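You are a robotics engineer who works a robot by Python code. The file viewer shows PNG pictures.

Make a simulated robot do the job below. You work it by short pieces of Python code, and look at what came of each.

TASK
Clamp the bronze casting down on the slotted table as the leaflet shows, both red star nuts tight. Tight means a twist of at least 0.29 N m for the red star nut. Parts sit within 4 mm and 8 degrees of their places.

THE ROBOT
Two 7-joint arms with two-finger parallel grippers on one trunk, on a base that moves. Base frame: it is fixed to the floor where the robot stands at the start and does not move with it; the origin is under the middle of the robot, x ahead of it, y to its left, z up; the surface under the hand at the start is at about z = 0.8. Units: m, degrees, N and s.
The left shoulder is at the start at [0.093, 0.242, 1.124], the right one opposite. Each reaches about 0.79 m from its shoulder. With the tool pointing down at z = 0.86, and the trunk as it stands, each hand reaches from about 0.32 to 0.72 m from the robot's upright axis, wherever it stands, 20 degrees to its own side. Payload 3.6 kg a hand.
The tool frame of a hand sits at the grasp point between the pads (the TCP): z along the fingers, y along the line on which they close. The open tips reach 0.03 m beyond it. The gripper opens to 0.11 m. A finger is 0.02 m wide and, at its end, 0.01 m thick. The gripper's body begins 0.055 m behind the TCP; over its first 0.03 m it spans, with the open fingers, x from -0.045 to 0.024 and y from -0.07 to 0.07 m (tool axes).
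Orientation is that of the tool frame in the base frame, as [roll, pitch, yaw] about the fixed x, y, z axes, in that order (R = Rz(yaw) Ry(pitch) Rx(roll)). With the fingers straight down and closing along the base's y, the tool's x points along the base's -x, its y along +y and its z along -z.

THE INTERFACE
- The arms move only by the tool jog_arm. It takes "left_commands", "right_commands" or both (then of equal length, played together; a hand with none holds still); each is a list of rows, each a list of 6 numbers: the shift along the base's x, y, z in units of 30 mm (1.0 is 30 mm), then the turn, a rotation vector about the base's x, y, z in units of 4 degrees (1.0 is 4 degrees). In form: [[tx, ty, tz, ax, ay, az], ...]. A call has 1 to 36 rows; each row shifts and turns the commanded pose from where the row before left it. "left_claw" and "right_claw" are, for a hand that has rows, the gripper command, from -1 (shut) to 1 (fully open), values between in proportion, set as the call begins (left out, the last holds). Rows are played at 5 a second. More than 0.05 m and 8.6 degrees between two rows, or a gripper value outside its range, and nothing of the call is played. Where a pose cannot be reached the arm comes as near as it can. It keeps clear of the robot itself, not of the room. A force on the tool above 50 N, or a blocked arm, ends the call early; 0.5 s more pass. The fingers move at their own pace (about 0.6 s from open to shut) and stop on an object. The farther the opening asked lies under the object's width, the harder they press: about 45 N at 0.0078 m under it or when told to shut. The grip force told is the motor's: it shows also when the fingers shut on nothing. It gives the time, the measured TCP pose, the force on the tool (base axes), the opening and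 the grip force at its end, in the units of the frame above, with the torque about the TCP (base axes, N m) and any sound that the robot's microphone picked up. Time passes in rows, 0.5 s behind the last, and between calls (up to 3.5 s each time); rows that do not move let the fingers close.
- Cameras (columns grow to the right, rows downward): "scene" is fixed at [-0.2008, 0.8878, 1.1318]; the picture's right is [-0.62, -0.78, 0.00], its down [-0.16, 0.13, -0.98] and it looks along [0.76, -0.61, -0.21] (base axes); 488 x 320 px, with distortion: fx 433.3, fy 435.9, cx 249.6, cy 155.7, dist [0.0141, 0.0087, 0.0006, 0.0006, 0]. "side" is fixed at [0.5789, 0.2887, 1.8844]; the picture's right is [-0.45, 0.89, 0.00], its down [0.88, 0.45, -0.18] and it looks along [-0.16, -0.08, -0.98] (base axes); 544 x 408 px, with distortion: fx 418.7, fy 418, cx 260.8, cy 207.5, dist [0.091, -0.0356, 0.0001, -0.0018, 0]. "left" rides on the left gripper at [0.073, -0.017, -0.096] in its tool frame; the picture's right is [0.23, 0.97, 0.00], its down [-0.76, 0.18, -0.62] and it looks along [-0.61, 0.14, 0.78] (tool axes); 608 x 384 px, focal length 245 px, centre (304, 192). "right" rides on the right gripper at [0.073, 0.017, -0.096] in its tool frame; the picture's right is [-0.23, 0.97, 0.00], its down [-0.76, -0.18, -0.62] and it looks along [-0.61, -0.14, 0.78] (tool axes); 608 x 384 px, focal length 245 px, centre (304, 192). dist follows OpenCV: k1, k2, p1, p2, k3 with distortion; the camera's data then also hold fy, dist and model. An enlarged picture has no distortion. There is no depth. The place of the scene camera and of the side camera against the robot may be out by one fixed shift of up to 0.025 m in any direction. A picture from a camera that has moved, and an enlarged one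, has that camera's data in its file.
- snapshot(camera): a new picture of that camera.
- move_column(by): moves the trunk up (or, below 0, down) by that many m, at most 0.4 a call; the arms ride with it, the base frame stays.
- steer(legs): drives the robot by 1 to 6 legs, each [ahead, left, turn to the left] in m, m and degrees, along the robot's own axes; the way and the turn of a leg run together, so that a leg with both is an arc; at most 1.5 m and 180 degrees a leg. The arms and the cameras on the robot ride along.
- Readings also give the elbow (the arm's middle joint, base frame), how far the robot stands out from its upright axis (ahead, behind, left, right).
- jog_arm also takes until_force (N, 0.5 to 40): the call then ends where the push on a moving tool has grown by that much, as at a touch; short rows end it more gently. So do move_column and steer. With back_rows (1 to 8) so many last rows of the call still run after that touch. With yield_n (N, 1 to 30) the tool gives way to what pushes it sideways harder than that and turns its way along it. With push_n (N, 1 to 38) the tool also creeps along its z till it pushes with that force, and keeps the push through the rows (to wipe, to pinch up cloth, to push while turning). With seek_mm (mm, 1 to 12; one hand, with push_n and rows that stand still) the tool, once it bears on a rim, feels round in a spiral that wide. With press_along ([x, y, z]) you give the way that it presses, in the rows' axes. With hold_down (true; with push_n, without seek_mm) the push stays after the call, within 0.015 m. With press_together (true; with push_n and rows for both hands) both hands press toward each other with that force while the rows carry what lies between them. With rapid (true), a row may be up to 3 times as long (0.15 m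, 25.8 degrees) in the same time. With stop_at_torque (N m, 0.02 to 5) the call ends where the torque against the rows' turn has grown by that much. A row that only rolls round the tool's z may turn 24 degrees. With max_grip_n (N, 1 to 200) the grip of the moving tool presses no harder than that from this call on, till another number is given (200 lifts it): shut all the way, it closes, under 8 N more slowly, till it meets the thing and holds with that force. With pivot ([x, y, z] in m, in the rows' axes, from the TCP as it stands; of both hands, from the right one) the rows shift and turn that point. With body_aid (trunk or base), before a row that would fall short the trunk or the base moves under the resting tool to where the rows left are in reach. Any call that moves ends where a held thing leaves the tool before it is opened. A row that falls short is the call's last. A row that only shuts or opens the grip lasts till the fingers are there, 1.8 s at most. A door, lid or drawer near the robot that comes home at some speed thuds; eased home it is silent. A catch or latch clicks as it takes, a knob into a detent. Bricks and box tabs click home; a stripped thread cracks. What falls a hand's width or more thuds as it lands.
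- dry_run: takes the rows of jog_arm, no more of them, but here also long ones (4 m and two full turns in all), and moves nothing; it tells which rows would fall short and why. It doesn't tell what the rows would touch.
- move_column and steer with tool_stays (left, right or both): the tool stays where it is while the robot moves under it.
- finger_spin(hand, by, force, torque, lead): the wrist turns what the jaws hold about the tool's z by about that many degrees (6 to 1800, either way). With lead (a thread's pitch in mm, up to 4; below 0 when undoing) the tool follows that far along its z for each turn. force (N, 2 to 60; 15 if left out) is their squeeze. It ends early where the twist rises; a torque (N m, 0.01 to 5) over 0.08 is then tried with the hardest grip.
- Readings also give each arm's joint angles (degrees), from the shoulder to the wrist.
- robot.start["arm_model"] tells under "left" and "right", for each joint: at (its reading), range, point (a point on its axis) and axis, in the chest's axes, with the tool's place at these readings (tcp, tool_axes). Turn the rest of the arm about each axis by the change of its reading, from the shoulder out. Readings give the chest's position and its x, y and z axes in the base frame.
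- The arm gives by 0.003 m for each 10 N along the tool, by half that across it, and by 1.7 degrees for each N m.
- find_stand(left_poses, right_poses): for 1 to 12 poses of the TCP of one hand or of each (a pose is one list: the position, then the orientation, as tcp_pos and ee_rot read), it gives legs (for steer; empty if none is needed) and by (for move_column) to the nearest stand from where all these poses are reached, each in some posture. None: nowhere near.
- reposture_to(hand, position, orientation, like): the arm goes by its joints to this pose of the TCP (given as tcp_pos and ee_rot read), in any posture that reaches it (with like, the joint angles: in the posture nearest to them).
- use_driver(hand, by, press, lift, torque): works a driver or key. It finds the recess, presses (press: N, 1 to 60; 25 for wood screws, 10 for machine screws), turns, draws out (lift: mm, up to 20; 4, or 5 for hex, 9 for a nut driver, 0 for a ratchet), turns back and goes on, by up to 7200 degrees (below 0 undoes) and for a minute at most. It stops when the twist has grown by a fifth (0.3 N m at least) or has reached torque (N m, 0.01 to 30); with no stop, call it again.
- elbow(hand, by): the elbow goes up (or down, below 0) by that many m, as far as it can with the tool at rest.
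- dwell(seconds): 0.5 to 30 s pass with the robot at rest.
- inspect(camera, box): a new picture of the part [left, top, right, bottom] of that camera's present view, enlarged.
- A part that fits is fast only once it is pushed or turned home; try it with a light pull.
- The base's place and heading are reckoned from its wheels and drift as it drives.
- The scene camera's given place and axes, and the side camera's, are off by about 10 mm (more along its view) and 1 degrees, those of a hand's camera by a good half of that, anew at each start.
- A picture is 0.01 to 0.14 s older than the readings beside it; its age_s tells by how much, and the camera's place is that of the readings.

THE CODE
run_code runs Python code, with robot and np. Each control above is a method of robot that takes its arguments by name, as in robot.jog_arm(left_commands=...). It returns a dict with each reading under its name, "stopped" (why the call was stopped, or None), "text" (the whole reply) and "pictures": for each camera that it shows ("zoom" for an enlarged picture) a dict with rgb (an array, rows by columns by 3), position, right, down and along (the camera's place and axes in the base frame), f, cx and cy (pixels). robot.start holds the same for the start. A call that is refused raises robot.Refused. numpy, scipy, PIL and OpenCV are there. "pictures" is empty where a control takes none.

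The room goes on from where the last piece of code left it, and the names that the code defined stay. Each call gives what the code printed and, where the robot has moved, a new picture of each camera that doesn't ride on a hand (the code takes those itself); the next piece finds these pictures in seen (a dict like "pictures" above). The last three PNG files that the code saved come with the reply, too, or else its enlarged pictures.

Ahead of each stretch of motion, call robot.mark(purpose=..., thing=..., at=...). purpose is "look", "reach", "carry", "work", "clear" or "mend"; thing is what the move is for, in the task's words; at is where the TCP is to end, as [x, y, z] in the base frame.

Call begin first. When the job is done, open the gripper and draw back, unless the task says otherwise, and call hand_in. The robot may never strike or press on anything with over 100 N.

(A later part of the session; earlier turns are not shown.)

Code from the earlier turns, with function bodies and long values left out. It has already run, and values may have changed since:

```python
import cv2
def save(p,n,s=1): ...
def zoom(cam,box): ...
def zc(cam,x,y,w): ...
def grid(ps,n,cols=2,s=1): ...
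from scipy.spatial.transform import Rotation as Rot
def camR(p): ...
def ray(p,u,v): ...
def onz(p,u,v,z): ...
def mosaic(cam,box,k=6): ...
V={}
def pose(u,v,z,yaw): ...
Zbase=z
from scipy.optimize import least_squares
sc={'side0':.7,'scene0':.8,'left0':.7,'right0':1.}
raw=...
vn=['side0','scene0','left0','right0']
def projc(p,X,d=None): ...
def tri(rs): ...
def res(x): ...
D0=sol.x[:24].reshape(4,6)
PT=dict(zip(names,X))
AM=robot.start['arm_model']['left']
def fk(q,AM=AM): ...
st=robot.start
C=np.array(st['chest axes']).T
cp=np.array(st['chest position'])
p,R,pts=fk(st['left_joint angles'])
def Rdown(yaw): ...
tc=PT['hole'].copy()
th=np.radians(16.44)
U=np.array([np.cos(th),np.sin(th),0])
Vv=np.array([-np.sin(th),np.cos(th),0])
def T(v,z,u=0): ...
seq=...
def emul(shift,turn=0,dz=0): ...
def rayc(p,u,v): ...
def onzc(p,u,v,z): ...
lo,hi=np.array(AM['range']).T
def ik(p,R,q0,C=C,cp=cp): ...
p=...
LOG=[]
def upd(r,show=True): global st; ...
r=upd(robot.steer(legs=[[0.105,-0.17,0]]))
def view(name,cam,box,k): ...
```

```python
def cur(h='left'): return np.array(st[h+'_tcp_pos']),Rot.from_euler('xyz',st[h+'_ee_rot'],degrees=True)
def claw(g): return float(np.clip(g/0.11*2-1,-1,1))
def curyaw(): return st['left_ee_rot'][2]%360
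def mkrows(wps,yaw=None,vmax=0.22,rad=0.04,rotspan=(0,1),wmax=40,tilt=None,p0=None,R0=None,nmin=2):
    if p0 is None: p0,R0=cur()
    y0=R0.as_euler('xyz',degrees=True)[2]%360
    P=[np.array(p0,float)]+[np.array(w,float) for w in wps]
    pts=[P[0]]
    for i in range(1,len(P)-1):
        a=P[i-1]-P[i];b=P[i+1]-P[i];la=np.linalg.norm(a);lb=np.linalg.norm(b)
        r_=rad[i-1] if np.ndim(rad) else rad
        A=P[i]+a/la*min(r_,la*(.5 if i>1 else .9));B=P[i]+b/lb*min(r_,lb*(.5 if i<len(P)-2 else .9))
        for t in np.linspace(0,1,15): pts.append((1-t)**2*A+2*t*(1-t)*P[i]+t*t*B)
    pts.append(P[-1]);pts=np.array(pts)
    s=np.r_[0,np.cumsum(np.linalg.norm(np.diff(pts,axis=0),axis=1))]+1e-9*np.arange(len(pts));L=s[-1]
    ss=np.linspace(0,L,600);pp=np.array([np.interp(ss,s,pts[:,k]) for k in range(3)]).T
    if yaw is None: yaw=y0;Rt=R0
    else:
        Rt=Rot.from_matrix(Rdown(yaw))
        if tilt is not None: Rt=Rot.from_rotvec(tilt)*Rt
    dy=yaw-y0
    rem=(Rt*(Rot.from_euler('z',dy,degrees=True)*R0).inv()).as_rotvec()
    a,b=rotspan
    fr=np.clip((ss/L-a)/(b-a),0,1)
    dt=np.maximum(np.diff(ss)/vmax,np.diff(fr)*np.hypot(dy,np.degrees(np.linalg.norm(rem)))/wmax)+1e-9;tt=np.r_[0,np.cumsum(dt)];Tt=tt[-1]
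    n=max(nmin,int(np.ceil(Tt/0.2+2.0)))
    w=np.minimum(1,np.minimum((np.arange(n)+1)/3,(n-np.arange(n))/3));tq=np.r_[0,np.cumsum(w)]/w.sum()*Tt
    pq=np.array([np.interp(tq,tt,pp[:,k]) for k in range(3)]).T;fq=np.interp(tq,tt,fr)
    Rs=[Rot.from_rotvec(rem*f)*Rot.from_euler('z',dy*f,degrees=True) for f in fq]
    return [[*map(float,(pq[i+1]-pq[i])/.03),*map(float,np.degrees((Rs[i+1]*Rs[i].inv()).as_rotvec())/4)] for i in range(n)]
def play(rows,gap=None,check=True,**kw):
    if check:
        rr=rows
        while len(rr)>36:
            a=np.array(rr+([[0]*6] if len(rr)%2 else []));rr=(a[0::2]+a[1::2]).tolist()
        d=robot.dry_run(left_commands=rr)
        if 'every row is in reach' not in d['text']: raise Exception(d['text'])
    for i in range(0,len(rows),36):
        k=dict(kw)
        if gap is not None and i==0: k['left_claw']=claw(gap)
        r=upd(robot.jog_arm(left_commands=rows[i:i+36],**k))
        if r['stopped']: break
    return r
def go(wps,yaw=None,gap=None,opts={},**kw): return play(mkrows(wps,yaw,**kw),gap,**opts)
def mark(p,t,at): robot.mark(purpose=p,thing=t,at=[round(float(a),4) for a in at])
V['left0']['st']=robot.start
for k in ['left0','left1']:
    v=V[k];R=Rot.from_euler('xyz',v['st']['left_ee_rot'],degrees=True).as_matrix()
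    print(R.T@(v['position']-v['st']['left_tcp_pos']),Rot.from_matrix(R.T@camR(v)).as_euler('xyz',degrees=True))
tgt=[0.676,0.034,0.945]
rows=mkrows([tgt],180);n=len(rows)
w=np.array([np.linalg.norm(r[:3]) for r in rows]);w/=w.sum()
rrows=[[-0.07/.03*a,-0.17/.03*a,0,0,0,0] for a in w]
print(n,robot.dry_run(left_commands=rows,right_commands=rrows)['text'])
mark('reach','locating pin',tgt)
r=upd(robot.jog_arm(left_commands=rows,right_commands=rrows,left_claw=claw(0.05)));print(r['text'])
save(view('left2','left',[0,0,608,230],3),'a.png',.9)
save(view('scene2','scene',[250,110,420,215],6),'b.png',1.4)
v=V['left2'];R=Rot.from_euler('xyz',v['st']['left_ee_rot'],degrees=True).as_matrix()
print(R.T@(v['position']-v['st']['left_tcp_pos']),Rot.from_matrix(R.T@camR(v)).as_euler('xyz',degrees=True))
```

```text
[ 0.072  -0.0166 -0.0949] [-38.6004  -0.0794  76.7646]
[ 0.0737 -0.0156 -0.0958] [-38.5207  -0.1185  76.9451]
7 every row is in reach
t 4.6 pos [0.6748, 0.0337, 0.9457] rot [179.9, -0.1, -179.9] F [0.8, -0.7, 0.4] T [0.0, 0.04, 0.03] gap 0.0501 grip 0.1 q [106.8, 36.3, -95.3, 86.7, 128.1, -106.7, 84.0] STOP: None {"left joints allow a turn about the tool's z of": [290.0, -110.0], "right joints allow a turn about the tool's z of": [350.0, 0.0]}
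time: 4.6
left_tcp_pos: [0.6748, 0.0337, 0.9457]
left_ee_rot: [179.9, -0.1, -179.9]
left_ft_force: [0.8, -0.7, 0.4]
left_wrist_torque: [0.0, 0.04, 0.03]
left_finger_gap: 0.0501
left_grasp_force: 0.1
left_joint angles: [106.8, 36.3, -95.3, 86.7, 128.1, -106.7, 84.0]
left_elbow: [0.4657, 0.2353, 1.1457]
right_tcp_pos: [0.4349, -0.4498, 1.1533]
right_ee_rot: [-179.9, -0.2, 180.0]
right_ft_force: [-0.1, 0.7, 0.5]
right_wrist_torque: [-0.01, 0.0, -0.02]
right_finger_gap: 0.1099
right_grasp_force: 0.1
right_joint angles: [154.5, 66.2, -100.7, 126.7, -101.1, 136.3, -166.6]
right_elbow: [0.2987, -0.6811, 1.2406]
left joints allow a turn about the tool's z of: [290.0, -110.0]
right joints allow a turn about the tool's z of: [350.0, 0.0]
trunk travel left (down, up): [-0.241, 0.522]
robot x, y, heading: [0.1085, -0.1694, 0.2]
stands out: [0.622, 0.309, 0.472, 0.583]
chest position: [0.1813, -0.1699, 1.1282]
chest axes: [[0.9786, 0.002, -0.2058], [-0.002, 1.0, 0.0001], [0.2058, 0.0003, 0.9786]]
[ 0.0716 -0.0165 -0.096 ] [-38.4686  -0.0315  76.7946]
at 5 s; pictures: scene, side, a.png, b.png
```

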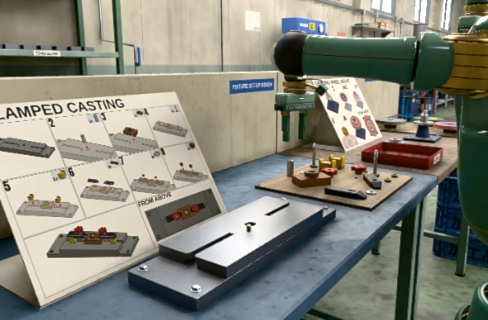

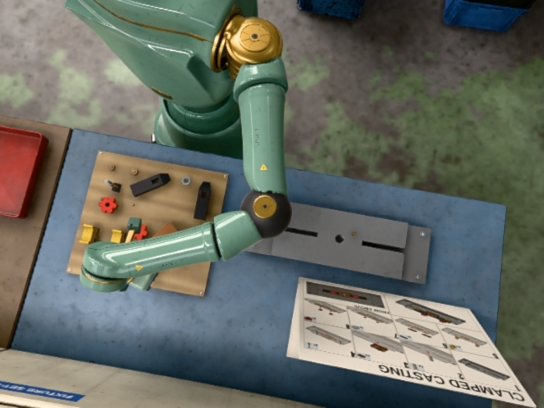

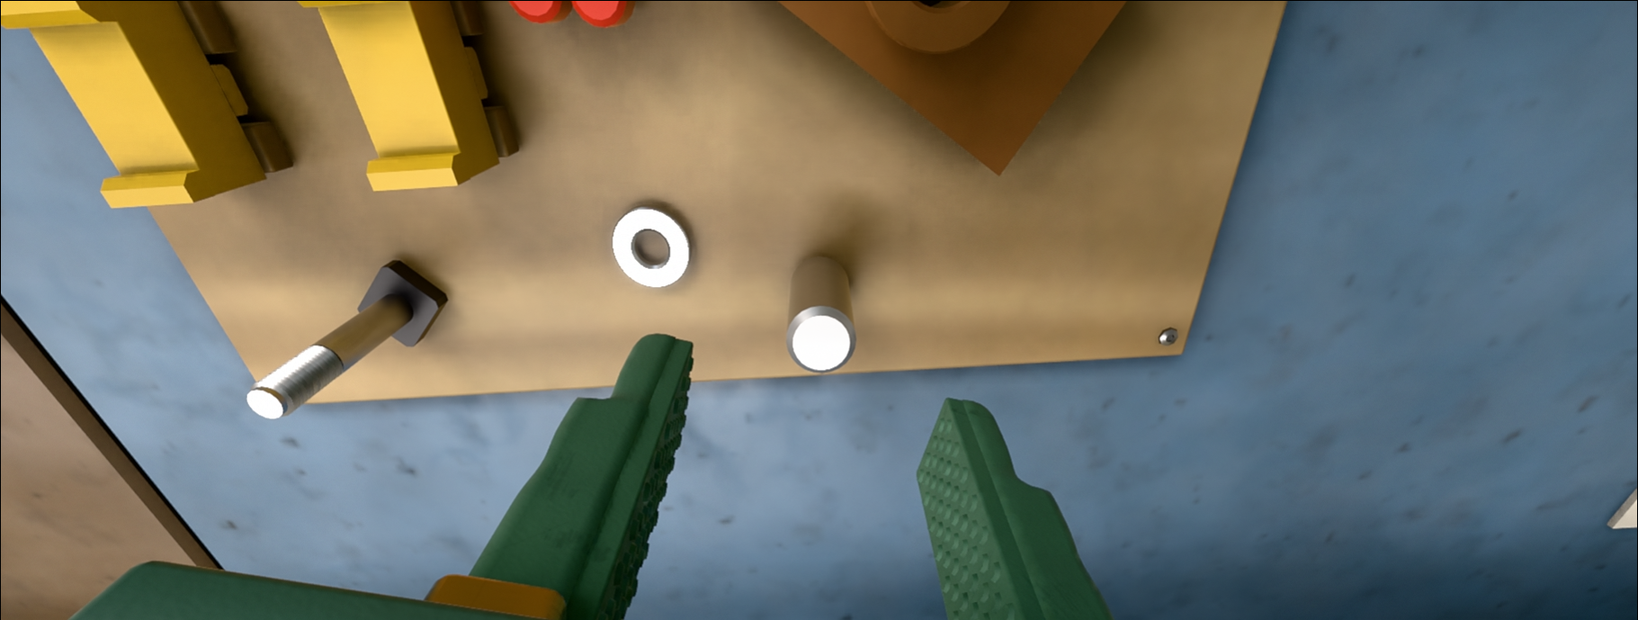

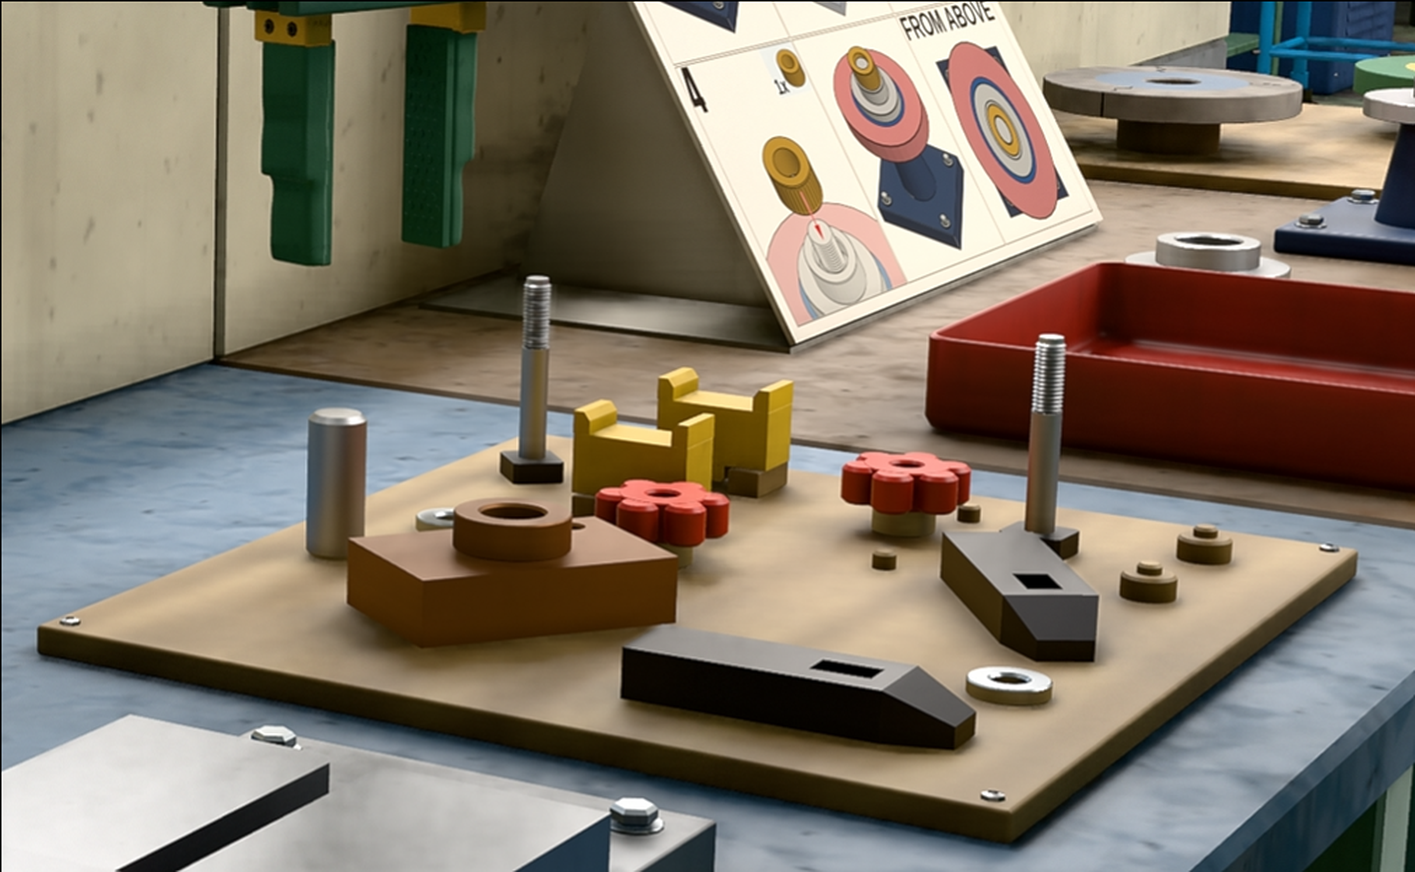

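```python
from scipy.ndimage import map_coordinates,gaussian_filter
from scipy.sparse import lil_matrix
P={};PRI={}
def par(n,v,s): P[n]=float(v);PRI[n]=(float(v),s)
DIM={'table':dict(L=.225,W=.069,L2=.160,h=.0205,h0=.02,sw=.0056,s0=.055,rh=.0113,bx=-.019,by=.0305,br=.004,bh=.013),
'board':dict(a=.160,b=.172),
'pin':dict(r=.01,h=.05,rt=.0085),
'cast':dict(a=.045,b=.028,h=.022,rb=.019,hb=.034,ri=.0115,hx=.0305,hy=.019,hr=.0052),
'bolt':dict(r=.005,h=.078,rt=.004,a=.01,b=.01,hh=.007),
'nut':dict(h=.026,ri=.0062,R=.0175,rl=.0065,hl=.012,rh=.011),
'wash':dict(r=.013,ri=.0062,h=.005),
'strap':dict(x0=-.064,x1=.016,x2=.036,w=.015,w2=.009,h=.016,h2=.007,sa=-.01,sb=.01,sw=.0057),
'blk':dict(a=.0225,b=.011,z0=.008,z1=.032,h=.042,ai=.019),
'fing':dict(w=.01,e=0.,z=.03)}
for t in DIM:
    for k,v in DIM[t].items(): par(t+'.'+k,v,.0004 if t=='fing' else .002)
class NS:
    def __init__(s,d): s.__dict__.update(d)
_gc={}
def geom(t,gap=0):
    key=(t,gap)+tuple(P[t+'.'+k] for k in DIM[t])
    if key in _gc: return _gc[key]
    d=NS({k:P[t+'.'+k] for k in DIM[t]});A=[];S=[]
    def line(a,b,n):
        a=np.array(a,float);b=np.array(b,float);f=((np.arange(n)+.7)/(n+.4))[:,None];A.append(np.c_[a+(b-a)*f,np.tile((b-a)/np.linalg.norm(b-a),(n,1)),np.zeros(n)])
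    def circ(x,y,z,r,n,a0=0,a1=360):
        a=np.radians(a0+(a1-a0)*(np.arange(n)+.5)/n);A.append(np.c_[x+r*np.cos(a),y+r*np.sin(a),np.full(n,z),-np.sin(a),np.cos(a),np.zeros((n,2))])
    def sil(x,y,r,z0,z1,n):
        for s_ in (-1,1): line([x,y,z0],[x,y,z1],n);A[-1][:,6]=s_*r
    def rect(x0,x1,y0,y1,z,nx,ny):
        line([x0,y0,z],[x1,y0,z],nx);line([x0,y1,z],[x1,y1,z],nx);line([x0,y0,z],[x0,y1,z],ny);line([x1,y0,z],[x1,y1,z],ny)
    def vert(x0,x1,y0,y1,z0,z1,n):
        for x in (x0,x1):
            for y in (y0,y1): line([x,y,z0],[x,y,z1],n)
    def box(x0,x1,y0,y1,z0,z1): S.append(np.array([[1,0,0,x1],[-1,0,0,-x0],[0,1,0,y1],[0,-1,0,-y0],[0,0,1,z1],[0,0,-1,-z0]]))
    def cyl(x,y,r,z0,z1):
        a=np.arange(24)*np.pi/12;S.append(np.r_[np.c_[np.cos(a),np.sin(a),0*a,r+x*np.cos(a)+y*np.sin(a)],[[0,0,1,z1],[0,0,-1,-z0]]])
    if t=='table':
        rect(-d.W,d.W,-d.L2,d.L2,0,12,24)
        for s_ in (-1,1):
            line([-d.W,s_*d.L,-d.h],[d.W,s_*d.L,-d.h],10);line([-d.sw,s_*d.s0,0],[d.sw,s_*d.s0,0],4)
            for q in (-1,1):
                line([q*d.W,s_*d.L2,-d.h],[q*d.W,s_*d.L,-d.h],6);line([q*d.sw,s_*d.s0,0],[q*d.sw,s_*.154,0],14);line([q*d.W,s_*d.L2,-d.h],[q*d.W,s_*d.L2,0],3)
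        circ(0,0,0,d.rh,24);sil(d.bx,d.by,d.br,.001,.010,5);cyl(d.bx,d.by,d.br,0,.012)
        box(-d.W,d.W,-d.L2,d.L2,-d.h,0)
    if t=='board': rect(-d.a,d.a,-d.b,d.b,0,10,10)
    if t=='pin': circ(0,0,d.h,d.rt,24);sil(0,0,d.r,.003,d.h-.003,10);cyl(0,0,d.r,0,d.h-.001)
    if t=='cast':
        rect(-d.a,d.a,-d.b,d.b,d.h,12,8);rect(-d.a,d.a,-d.b,d.b,0,8,6);vert(-d.a,d.a,-d.b,d.b,0,d.h,4);circ(0,0,d.hb,d.rb,24);circ(0,0,d.hb,d.ri,24);circ(d.hx,d.hy,d.h,d.hr,16);sil(0,0,d.rb,d.h,d.hb,3)
        box(-d.a,d.a,-d.b,d.b,-.001,d.h);cyl(0,0,d.rb,0,d.hb)
    if t=='bolt':
        circ(0,0,d.h,d.rt,16);sil(0,0,d.r,.01,.048,10);sil(0,0,d.r-.0002,.053,.075,5)
        for s_ in (-1,1):
            for z in (0,d.hh): line([s_*d.a,-d.b+.002,z],[s_*d.a,d.b-.002,z],5);line([-d.a+.002,s_*d.b,z],[d.a-.002,s_*d.b,z],5)
        cyl(0,0,d.r,0,d.h-.001);box(-d.a,d.a,-d.b,d.b,-.001,d.hh)
    if t=='nut':
        circ(0,0,d.h,d.ri,20);cyl(0,0,.015,d.hl,d.h);cyl(0,0,d.rh,0,d.h);sil(0,0,d.rh,.001,d.hl,3)
        for k in range(6):
            x,y=d.R*np.cos(k*np.pi/3),d.R*np.sin(k*np.pi/3);circ(x,y,d.h-.001,d.rl,5,k*60-70,k*60+70);sil(x,y,d.rl,d.hl+.002,d.h-.002,2);cyl(x,y,d.rl,d.hl,d.h-.001)
    if t=='wash': circ(0,0,d.h,d.r,28);circ(0,0,d.h,d.ri,20);cyl(0,0,d.r,0,d.h)
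    if t=='strap':
        rect(d.x0,d.x1,-d.w,d.w,d.h,12,6);rect(d.sa,d.sb,-d.sw,d.sw,d.h,5,4);line([d.x0,-d.w,0],[d.x0,d.w,0],4)
        for z in (0,d.h2): line([d.x2,-d.w2,z],[d.x2,d.w2,z],4)
        for s_ in (-1,1):
            line([d.x0,s_*d.w,0],[d.x1,s_*d.w,0],8);line([d.x1,s_*d.w,d.h],[d.x2,s_*d.w2,d.h2],4);line([d.x0,s_*d.w,0],[d.x0,s_*d.w,d.h],3)
        box(d.x0,d.x1,-d.w,d.w,-.001,d.h);box(0,d.x2,-d.w2,d.w2,-.001,d.h2)
    if t=='blk':
        vert(-d.a,d.a,-d.b,d.b,d.z0,d.h,5);rect(-d.a,d.a,-d.b,d.b,d.z0,5,4);box(-d.a,d.a,-d.b,d.b,d.z0-.001,d.z1)
        for s_ in (-1,1):
            line([s_*d.a,-d.b,d.h],[s_*d.a,d.b,d.h],7);line([s_*d.ai,-d.b,d.h],[s_*d.ai,d.b,d.h],4);line([-.014,s_*d.b,d.z1],[.014,s_*d.b,d.z1],8)
            box(*sorted([s_*.017,s_*d.a]),-d.b,d.b,d.z0,d.h)
    if t=='fing':
        for s_ in (-1,1):
            y=s_*(gap/2+d.e);line([-d.w,y,d.z],[d.w,y,d.z],7)
            for x in (-d.w,d.w): line([x,y,d.z],[x,y,-.02],10)
            box(-d.w,d.w,*sorted([y,y+s_*.011]),-.06,d.z);box(-d.w-.001,d.w+.001,*sorted([y+s_*.002,y+s_*.019]),-.06,.002)
        box(-.046,.027,-.085,.085,-.085,-.052)
    if len(_gc)>3000:_gc.clear()
    _gc[key]=(np.vstack(A),S);return _gc[key]
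INST={}
def inst(n,t,x,y,z,yaw,zref=None,hand=False,sz=1e-5,stilt=None):
    INST[n]=dict(t=t,zref=zref,hand=hand)
    par(n+':x',x,.01);par(n+':y',y,.01)
    for k in (':z',':yaw',':rx',':ry'): P.pop(n+k,None)
    if zref is None or sz>1e-5: par(n+':z',z,max(sz,.01) if zref is None else sz)
    else: INST[n]['z']=z
    if t not in('pin','wash'): par(n+':yaw',np.radians(yaw),.1)
    if stilt: par(n+':rx',0,stilt);par(n+':ry',0,stilt)
def rv(v): return cv2.Rodrigues(np.array(v,float))[0]
def p6(n): return np.array([P[n+str(i)] for i in range(6)])
Rm0=Rot.from_euler('xyz',[-38.53,-0.05,76.84],degrees=True).as_matrix();tm0=np.array([.0726,-.0167,-.0958])
for i in range(6):
    par('side#%d'%i,D0[0][i],.02);par('scene#%d'%i,D0[1][i],.02);par('mount#%d'%i,D0[2][i],.006 if i<3 else .015);par('right#%d'%i,D0[3][i],.008 if i<3 else .015)
    par('odo#%d'%i,0,[.004,.004,.0001,.0002,.0002,.006][i])
for c in ['side','scene','mount','right']: par(c+'#f',0,.004)
STN={}
def station(n,s,v=None,odo=False):
    p=np.array(s['left_tcp_pos']);R=Rot.from_euler('xyz',s['left_ee_rot'],degrees=True).as_matrix()
    if v is not None:
        R2=camR(v)@Rm0.T;R=rv(Rot.from_matrix(R2@R.T).as_rotvec()/2)@R;p=(p+v['position']-R@tm0)/2
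    STN[n]=dict(p=p,R=R,gap=s['left_finger_gap'],odo=odo,st=s)
    for i in range(6): par('%s@%d'%(n,i),0,.0004 if i<3 else .0012)
def tool(n):
    s=STN[n];d=p6(n+'@');p=s['p']+d[:3];R=rv(d[3:])@s['R']
    if s['odo']: o=p6('odo#');Ro=rv(o[3:]);p=Ro@p+o[:3];R=Ro@R
    return p,R
def campose(v):
    if v['cam']=='left':
        p,R=tool(v['stn']);d=p6('mount#');return p+R@(tm0+Rm0@d[:3]),R@Rm0@rv(d[3:]),v['f']*(1+P['mount#f'])
    if 'R0' not in v: v['R0']=camR(v)
    d=p6(v['cam']+'#');return v['position']+v['R0']@d[:3],v['R0']@rv(d[3:]),v['f']*(1+P[v['cam']+'#f'])
def ipose(n,stn=None):
    if n=='fing': return tool(stn)
    I=INST[n];z=P.get(n+':z',I.get('z',0))+(P[I['zref']] if I['zref'] else 0)
    p=np.array([P[n+':x'],P[n+':y'],z]);R=rv([0,0,P.get(n+':yaw',0)])
    if n+':rx' in P: R=rv([P[n+':rx'],P[n+':ry'],0])@R
    if I['hand']:
        tp,tR=tool(stn);tR=tR@np.diag([1,-1,-1]);return tp+tR@p,tR@R   # hand frame: x=tool x, z up
    return p,R
def igeom(n,v): return geom('fing',STN[v['stn']]['gap']) if n=='fing' else geom(INST[n]['t'])
def wpts(n,v,cam,idx=None):
    A=igeom(n,v)[0]
    if idx is not None:A=A[idx]
    p,R=ipose(n,v.get('stn'));X=A[:,:3]@R.T+p;Tn=A[:,3:6]@R.T;m=A[:,6]!=0
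    if m.any():
        c=np.cross(Tn[m],X[m]-cam[0]);dd=np.linalg.norm(c,axis=1,keepdims=True);c/=dd;r_=A[m,6:7];k=np.clip(np.abs(r_)/dd,0,.999)
        X[m]+=c*r_*np.sqrt(1-k*k)+np.cross(Tn[m],c)*np.abs(r_)*k
    return X,Tn
def prj(v,cam,X):
    c=(np.atleast_2d(X)-cam[0])@cam[1];z=np.maximum(c[:,2:3],1e-3);return cam[2]*c[:,:2]/z+[v['cx'],v['cy']]
def bray(vn_,u,w,s=1):
    v=V[vn_];c=campose(v);d=c[1]@np.array([(u/s-v['cx'])/c[2],(w/s-v['cy'])/c[2],1]);return c[0],d/np.linalg.norm(d)
def bz(vn_,u,w,z,s=1):
    o,d=bray(vn_,u,w,s);return o+d*(z-o[2])/d[2]
def visible(v,cam,X,own):
    ok=np.ones(len(X),bool)
    for n in v['objs']+v.get('occ',[]):
        p,R=ipose(n,v.get('stn'));a=(X-p)@R;d=(cam[0]-p)@R-a
        for Sx in igeom(n,v)[1]:
            num=Sx[:,3]+(-.0003 if n==own or n.startswith('table') else .0006)-a@Sx[:,:3].T;den=d@Sx[:,:3].T;den[np.abs(den)<1e-12]=1e-12
            t=num/den;t1=np.where(den>0,t,1).min(1);t0=np.where(den<0,t,0).max(1);ok&=~(np.minimum(t1,1)>np.maximum(t0,0))
    return ok
def match(vn_,rad,objs=None,thr=3.):
    v=V[vn_];cam=campose(v);H_,W_=v['rgb'].shape[:2];M=v.setdefault('M',{})
    im=cv2.GaussianBlur(v['rgb'].astype(np.float32),(0,0),.7)
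    for n in (objs or v['objs']):
        if n not in v['objs']: continue
        X,Tn=wpts(n,v,cam);uv=prj(v,cam,X);t=prj(v,cam,X+Tn*1e-4)-uv;tl=np.linalg.norm(t,axis=1);t/=tl[:,None]+1e-12;nr=np.c_[-t[:,1],t[:,0]]
        ok=visible(v,cam,X,n)&(uv[:,0]>rad+6)&(uv[:,1]>rad+6)&(uv[:,0]<W_-rad-6)&(uv[:,1]<H_-rad-6)&(tl>.12*1e-4*cam[2]/np.linalg.norm(X-cam[0],axis=1))
        idx=np.where(ok)[0]
        if 'mask' in v and len(idx): idx=idx[~v['mask'][uv[idx,1].astype(int),uv[idx,0].astype(int)]]
        if not len(idx): M.pop(n,None);continue
        ss=np.arange(-rad-1,rad+1.01,.5);prof=0
        for k in (-2,-1,0,1,2):
            q=(uv[idx,None]+nr[idx,None]*ss[None,:,None]+t[idx,None]*k-.5).astype(np.float32);prof=prof+cv2.remap(im,q[...,0],q[...,1],cv2.INTER_LINEAR)/5
        g=np.linalg.norm(prof[:,2:]-prof[:,:-2],axis=2);s2=ss[1:-1]
        pk=np.zeros_like(g,bool);pk[:,1:-1]=(g[:,1:-1]>=g[:,2:])&(g[:,1:-1]>g[:,:-2])
        scv=np.where(pk&(g>thr),np.sqrt(g)*np.exp(-.5*(s2/(rad*.7))**2),0);j=scv.argmax(1);ar=np.arange(len(j));good=scv[ar,j]>0;j=np.clip(j,1,g.shape[1]-2)
        a,b,c=g[ar,j-1],g[ar,j],g[ar,j+1];off=s2[j]+.25*(a-c)/(a-2*b+c-1e-9)
        idx=idx[good]
        if len(idx): M[n]=(idx,uv[idx]+nr[idx]*off[good,None],nr[idx],np.clip(b[good]/12,.3,1)*(.3 if n in('fing','board') else 1))
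        else: M.pop(n,None)
def vres(vn_,n):
    v=V[vn_];cam=campose(v)
    if n=='clk':
        out=[]
        for o,l,uv in v['clk']:
            p,R=ipose(o,v.get('stn'));out.append((prj(v,cam,p+R@np.array(l))[0]-uv)/2)
        return np.concatenate(out)
    idx,q,nr,w=v['M'][n];return ((prj(v,cam,wpts(n,v,cam,idx)[0])-q)*nr).sum(1)*w/v.get('sig',1.)
def deps(vn_,n):
    v=V[vn_];pre=['mount#' if v['cam']=='left' else v['cam']+'#']
    for o in ([c[0] for c in v['clk']] if n=='clk' else [n]):
        if o=='fing': pre+=['fing.',v['stn']+'@','odo#']
        else:
            pre+=[o+':',INST[o]['t']+'.']+([INST[o]['zref']] if INST[o]['zref'] else [])+([v['stn']+'@'] if INST[o]['hand'] else [])
    if v['cam']=='left': pre+=[v['stn']+'@']+(['odo#'] if STN[v['stn']]['odo'] else [])
    return tuple(pre)
def solve(views,free,clk=False,it=4,objs=None):
    blocks=[(k,'clk') for k in views if V[k].get('clk')] if clk else [(k,n) for k in views for n in V[k]['M'] if n in V[k]['objs'] and (objs is None or n in objs)]
    dp=[deps(*b) for b in blocks];names=[n for n in P if free(n) and any(n.startswith(d) for d in dp)];ix={n:i for i,n in enumerate(names)}
    for _ in range(it):
        s=np.array([PRI[n][1] for n in names]);Hh=np.diag(1/s**2);g=np.array([P[n]-PRI[n][0] for n in names])/s**2;allr=[]
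        for b,d in zip(blocks,dp):
            r0=vres(*b);allr.append(r0);ns=[n for n in names if n.startswith(d)]
            if not ns: continue
            J=np.zeros((len(r0),len(ns)))
            for i,n in enumerate(ns):
                o=P[n];P[n]=o+1e-6;J[:,i]=(vres(*b)-r0)/1e-6;P[n]=o
            w=1/np.sqrt(1+r0**2) if clk else 1/(1+(r0/.8)**2);ii=[ix[n] for n in ns];Hh[np.ix_(ii,ii)]+=J.T@(J*w[:,None]);g[ii]+=J.T@(w*r0)
        dx=-np.linalg.solve(Hh,g)
        for n,x in zip(names,dx):P[n]+=x
    global SD;SD=dict(zip(names,np.sqrt(np.diag(np.linalg.inv(Hh)))));r=np.concatenate(allr);return len(r),round(float(np.median(np.abs(r))),3)
def fit(views,free,rads=(6,4,3,2),objs=None):
    for rad in rads:
        for k in views: match(k,rad,objs)
        o=solve(views,free,it=3,objs=objs)
    return o
def overlay(vn_,fn=None,s=1,crop=None):
    v=V[vn_];cam=campose(v);im=v['rgb'];o=np.zeros(2)
    if crop is not None: l,t,r_,b=[int(max(c,0)) for c in crop];im=im[t:b,l:r_];o=np.array([l,t])
    im=cv2.resize(im,None,fx=s,fy=s,interpolation=cv2.INTER_CUBIC if s>1 else cv2.INTER_AREA)
    for n in v['objs']:
        X,_=wpts(n,v,cam);uv=(prj(v,cam,X)-o)*s-.5
        for q in uv[visible(v,cam,X,n)]:
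            if abs(q).max()<1e4: cv2.circle(im,(int(q[0]*16),int(q[1]*16)),20,(0,255,255),-1,cv2.LINE_AA,4)
    if fn: save(im,fn)
    return im
def show(*pre):
    for p_ in pre: print(p_,' '.join('%s=%.2f'%(n[len(p_):],np.degrees(P[n]) if n.endswith(('yaw',':rx',':ry')) else P[n]*1000) for n in P if n.startswith(p_)))
bc=(PT['A']+PT['B']+PT['C']+PT['D'])/4
inst('table','table',*PT['hole'][:2],.845,16.44);inst('board','board',bc[0],bc[1],.8165,16.4);zb='board:z'
inst('pin','pin',*PT['pin'][:2],0,0,zb);inst('cast','cast',*PT['boss'][:2],0,250.6,zb)
inst('b1','bolt',*PT['bolt1'][:2],0,60,zb);inst('b2','bolt',*PT['bolt2'][:2],0,12,zb)
inst('n1','nut',*PT['nut1'][:2],0,50,zb);inst('n2','nut',*PT['nut2'][:2],0,40,zb)
inst('w1','wash',*PT['w1'][:2],0,0,zb);inst('w2','wash',*PT['w2'][:2],0,0,zb)
def dirv(y): return np.array([np.cos(np.radians(y)),np.sin(np.radians(y)),0])
c=(PT['s1a']+PT['s1b'])/2+.064*dirv(140.4);inst('s1','strap',c[0],c[1],0,140.4,zb)
c=(PT['s2a']+PT['s2b'])/2+.064*dirv(197.8);inst('s2','strap',c[0],c[1],0,197.8,zb)
c=(PT['y1a']+PT['y1b'])/2+.011*Vv;inst('y1','blk',c[0],c[1],0,16.4,zb);c=(PT['y2a']+PT['y2b'])/2+.011*Vv;inst('y2','blk',c[0],c[1],0,16.4,zb)
view('side2','side',[55,140,445,320],6)
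station('k0',robot.start,V['left0'],True);station('k1',V['left1']['st'],V['left1']);station('k2',V['left2']['st'],V['left2'])
WORLD=['table','board','pin','cast','b1','b2','n1','n2','w1','w2','s1','s2','y1','y2']
def greenmask(v):
    a=cv2.GaussianBlur(v['rgb'],(0,0),2).astype(int);m=((a[...,1]>a[...,0]+12)&(a[...,1]>a[...,2]+3)).astype(np.uint8)
    m=cv2.morphologyEx(m,cv2.MORPH_OPEN,np.ones((5,5)));m=cv2.morphologyEx(m,cv2.MORPH_CLOSE,np.ones((61,61)));v['mask']=cv2.dilate(m,np.ones((15,15)))>0
for k,s_ in dict(side0='k0',scene0='k0',left0='k0',right0='k0',left1='k1',side1='k1',left2='k2',scene2='k2',side2='k2').items():
    V[k]['stn']=s_;V[k]['objs']=WORLD+(['fing'] if k[:4]=='left' or k=='scene2' else [])
    if k[:4] in('side','righ'): greenmask(V[k])
loc={'bolt1':('b1',[0,0,.078]),'bolt2':('b2',[0,0,.078]),'pin':('pin',[0,0,.05]),'nut1':('n1',[0,0,.026]),'nut2':('n2',[0,0,.026]),'w1':('w1',[0,0,.005]),'w2':('w2',[0,0,.005]),'boss':('cast',[0,0,.034]),'hole':('table',[0,0,0]),'tFR':('table',[.069,-.16,0]),'tFL':('table',[.069,.16,0]),'tNL':('table',[-.069,.16,0]),'bFR':('table',[.069,-.225,-.0205]),'c4':('cast',[-.045,.028,.022]),'c1':('cast',[.045,.028,.022])}
for j,k in enumerate(vn): V[k]['clk']=[(*loc[n],np.array(raw[n][j])/sc[k]) for n in loc if raw[n][j]]
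V['left1']['clk']=[(*loc[n],np.array(q)/.7) for n,q in dict(pin=(801,305),w2=(712,257),boss=(849,122),nut2=(674,106),c4=(891,220),c1=(749,119),bFR=(1203,66)).items()]
V['left2']['clk']=[(*loc[n],np.array(q)/.9) for n,q in dict(pin=(821,342),w2=(651,247),c4=(999,175),bolt1=(266,403)).items()]+[('fing',[.01,-.025,.03],np.array([692,343])/.9),('fing',[.01,.025,.03],np.array([947,398])/.9),('fing',[-.01,.025,.03],np.array([917,472])/.9)]
V['left1']['clk']+=[('fing',l,np.array(q)/.7) for l,q in [([.01,-.055,.03],(552,319)),([-.01,-.055,.03],(556,415)),([.01,.055,.03],(1122,445)),([-.01,.055,.03],(1082,519))]]
V['scene2']['clk']=[('fing',[-.01,-.025,.03],np.array([402,240])/1.4),('fing',[.01,.025,.03],np.array([331,263])/1.4)]
VS=['side0','scene0','left0','right0','left1','side1','left2','scene2','side2']
print(solve(VS,lambda n:True,clk=True,it=8));show('mount#','side#','scene#','odo#','table:','board:','pin:','cast:','b1:','b2:','w1:','n1:')
for k in VS:
    if V[k].get('clk'): print(k,(vres(k,'clk')*2).round(1))
```

```text
(134, 0.382)
mount# 0=0.65 1=3.49 2=9.76 3=17.26 4=5.08 5=1.08 f=-0.38
side# 0=-1.02 1=-4.44 2=10.56 3=-10.12 4=-3.60 5=0.27 f=-0.17
scene# 0=-1.48 1=9.82 2=19.33 3=4.24 4=-2.23 5=-2.71 f=-1.64
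odo# 0=1.12 1=1.53 2=0.01 3=0.00 4=-0.01 5=2.78
table: x=399.11 y=410.48 z=836.99 yaw=16.74
board: x=567.29 y=-40.65 z=807.36 yaw=16.40
pin: x=683.25 y=37.87
cast: x=593.71 y=44.86 yaw=251.06
b1: x=720.06 y=-97.92 yaw=60.00
b2: x=534.91 y=-153.56 yaw=12.00
w1: x=438.90 y=-6.93
n1: x=583.82 y=-143.98 yaw=50.00
side0 [ 1.1 -0.8 -0.7 -1.  -0.4  0.9  0.3  1.8  0.3  0.3  0.2  0.4  0.7 -0.3 -0.3 -0.6  0.9  0.6  1.7 -1.7 -1.4 -1.9  1.   1.2 -1.   0.5 -1.5  0.8 -1.
 -0.4]
scene0 [-1.  -1.1 -0.3 -2.5  0.9  1.4  0.1  0.9  0.1  0.  -0.2  2.4  0.6  1.4  0.3  2.   0.3  1.3  0.   0.1 -0.4 -2.2  0.3 -0.5]
left0 [ 0.5 -0.2 -1.2 -0.2 -0.9  0.7  2.3  0.3  0.7 -1.3 -0.9  0.7  0.1  0.2 -0.   2.6 -0.8 -0.4  0.9 -0.6]
right0 [ 0.8  0.1  1.  -0.4  0.2  0.8  0.4 -0.4  0.8  0.6 -0.9 -0.1 -1.  -0.6  0.4 -0.4 -0.3  0.8 -2.3 -0.4]
left1 [ 0.6 -0.7  0.8 -0.4  2.3  1.9  0.1 -0.9  1.1 -0.4 -2.   0.5 -0.8 -0.3  2.  -1.2  0.2  3.   1.1 -3.9 -2.8  2.8]
left2 [-0.1 -0.1 -0.6  1.   0.5 -0.6 -1.4  0.6  4.2 -1.3 -3.1 -2.2 -4.4  4.9]
scene2 [-3.1 -1.7  1.1 -2. ]
at 5 s; pictures: 185_zoom.png, 186_zoom.png, 187_zoom.png
```

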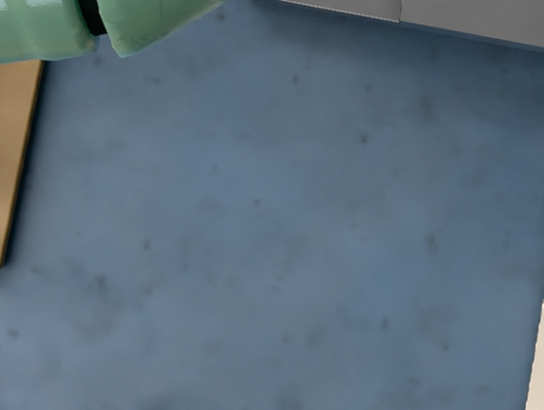

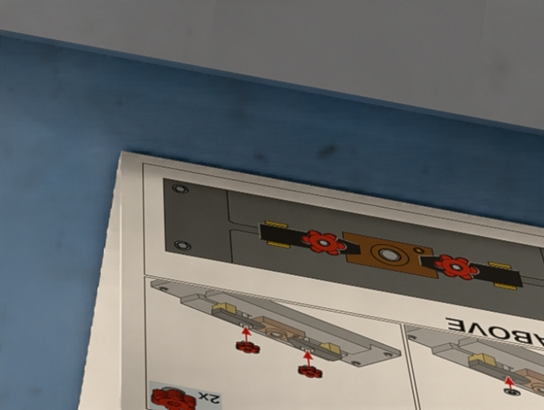

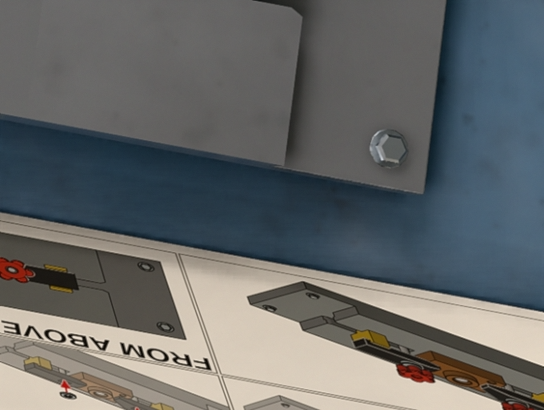

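```python
def setp(n,x=None,y=None,yaw=None,z=None):
    for k,v in (('x',x),('y',y),('z',z),('yaw',None if yaw is None else np.radians(yaw))):
        if v is not None: P[n+':'+k]=float(v);PRI[n+':'+k]=(float(v),PRI[n+':'+k][1])
def sp(u,w,h): return bz('side0',u,w,P['board:z']+h,.7)
def ang(d): return np.degrees(np.arctan2(d[1],d[0]))
cs=[sp(*q,0) for q in [(181,48),(50,552),(615,659)]];c=(cs[0]+cs[2])/2;setp('board',c[0],c[1],ang(cs[1]-cs[0]))
par('board.a',np.linalg.norm(cs[1]-cs[0])/2,.002);par('board.b',np.linalg.norm(cs[1]-cs[2])/2,.002)
c=(sp(306,194,.016)+sp(323,237,.016))/2+.064*dirv(140.7);setp('s1',c[0],c[1],140.7)
c=sp(571,328,.016)+.064*dirv(198)+.015*dirv(108);setp('s2',c[0],c[1],198)
c=(sp(119,356,.042)+sp(102,427,.042))/2+.011*Vv;setp('y1',c[0],c[1])
c=(sp(236,377,.042)+sp(219,449,.042))/2+.011*Vv;setp('y2',c[0],c[1])
setp('n1',yaw=ang(sp(250,277,.026)-sp(215,272,.026)));setp('n2',yaw=ang(sp(375,393,.026)-sp(341,384,.026)))
a=bz('left2',398,261,P['board:z'],.9);b=bz('left2',446,296,P['board:z'],.9);setp('b1',yaw=ang(b-a));setp('b2',yaw=ang(sp(261,221,.007)-sp(270,190,.007)))
poses=lambda n:':' in n and not n.startswith(('table','board:z'))
print(fit(VS,poses,(8,6)));print(fit(VS,lambda n:poses(n) or '.' in n,(6,5)))
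print(fit(VS,lambda n:True,(4,3,2.5)))
show('mount#','side#','scene#','odo#',*[w+':' for w in WORLD],*[t+'.' for t in DIM],'k0@','k1@','k2@')
overlay('scene2','a.png',1.6);overlay('left2','b.png',.9);overlay('side0','c.png',1.5,(50,50,1050,950));
```

```text
(6606, 1.134)
(6618, 0.56)
(6559, 0.176)
mount# 0=-0.09 1=4.18 2=8.29 3=17.06 4=8.95 5=2.83 f=-0.60
side# 0=-9.25 1=-2.55 2=13.54 3=-7.39 4=3.75 5=-3.03 f=-4.24
scene# 0=3.13 1=2.59 2=14.70 3=-0.59 4=-6.72 5=-2.54 f=1.21
odo# 0=1.30 1=1.02 2=0.00 3=0.02 4=-0.01 5=1.98
table: x=398.45 y=409.77 z=840.04 yaw=16.66
board: x=573.50 y=-35.88 z=809.91 yaw=16.69
pin: x=683.06 y=38.56
cast: x=593.67 y=45.59 yaw=250.81
b1: x=720.61 y=-98.04 yaw=58.32
b2: x=535.27 y=-153.99 yaw=24.64
n1: x=584.12 y=-143.26 yaw=110.66
n2: x=607.72 y=-42.40 yaw=100.38
w1: x=438.61 y=-6.53
w2: x=682.75 y=-17.64
s1: x=476.64 y=-71.64 yaw=140.65
s2: x=451.18 y=54.18 yaw=198.15
y1: x=669.17 y=-145.37 yaw=16.62
y2: x=649.10 y=-78.42 yaw=16.56
table. L=224.72 W=70.01 L2=159.98 h=20.43 h0=20.00 sw=6.08 s0=54.78 rh=11.03 bx=-18.42 by=30.16 br=4.00 bh=13.00
board. a=159.42 b=171.74
pin. r=9.86 h=49.85 rt=8.03
cast. a=45.01 b=28.01 h=21.99 rb=18.43 hb=33.94 ri=11.11 hx=31.07 hy=19.08 hr=5.02
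bolt. r=4.98 h=75.92 rt=3.99 a=9.89 b=10.98 hh=7.69
nut. h=23.44 ri=5.21 R=15.33 rl=7.01 hl=11.99 rh=10.89
wash. r=12.11 ri=6.29 h=4.93
strap. x0=-63.89 x1=16.01 x2=35.90 w=14.99 w2=8.97 h=15.99 h2=6.98 sa=-9.44 sb=9.37 sw=5.59
blk. a=21.96 b=10.89 z0=10.04 z1=31.88 h=40.00 ai=17.90
fing. w=9.95 e=0.69 z=29.94
k0@ 0=0.01 1=0.01 2=0.08 3=0.50 4=-0.03 5=0.06
k1@ 0=-0.09 1=-0.21 2=-0.06 3=-0.17 4=0.36 5=-0.05
k2@ 0=-0.03 1=0.14 2=0.02 3=-0.05 4=-0.23 5=-0.22
at 5 s; pictures: a.png, b.png, c.png
```

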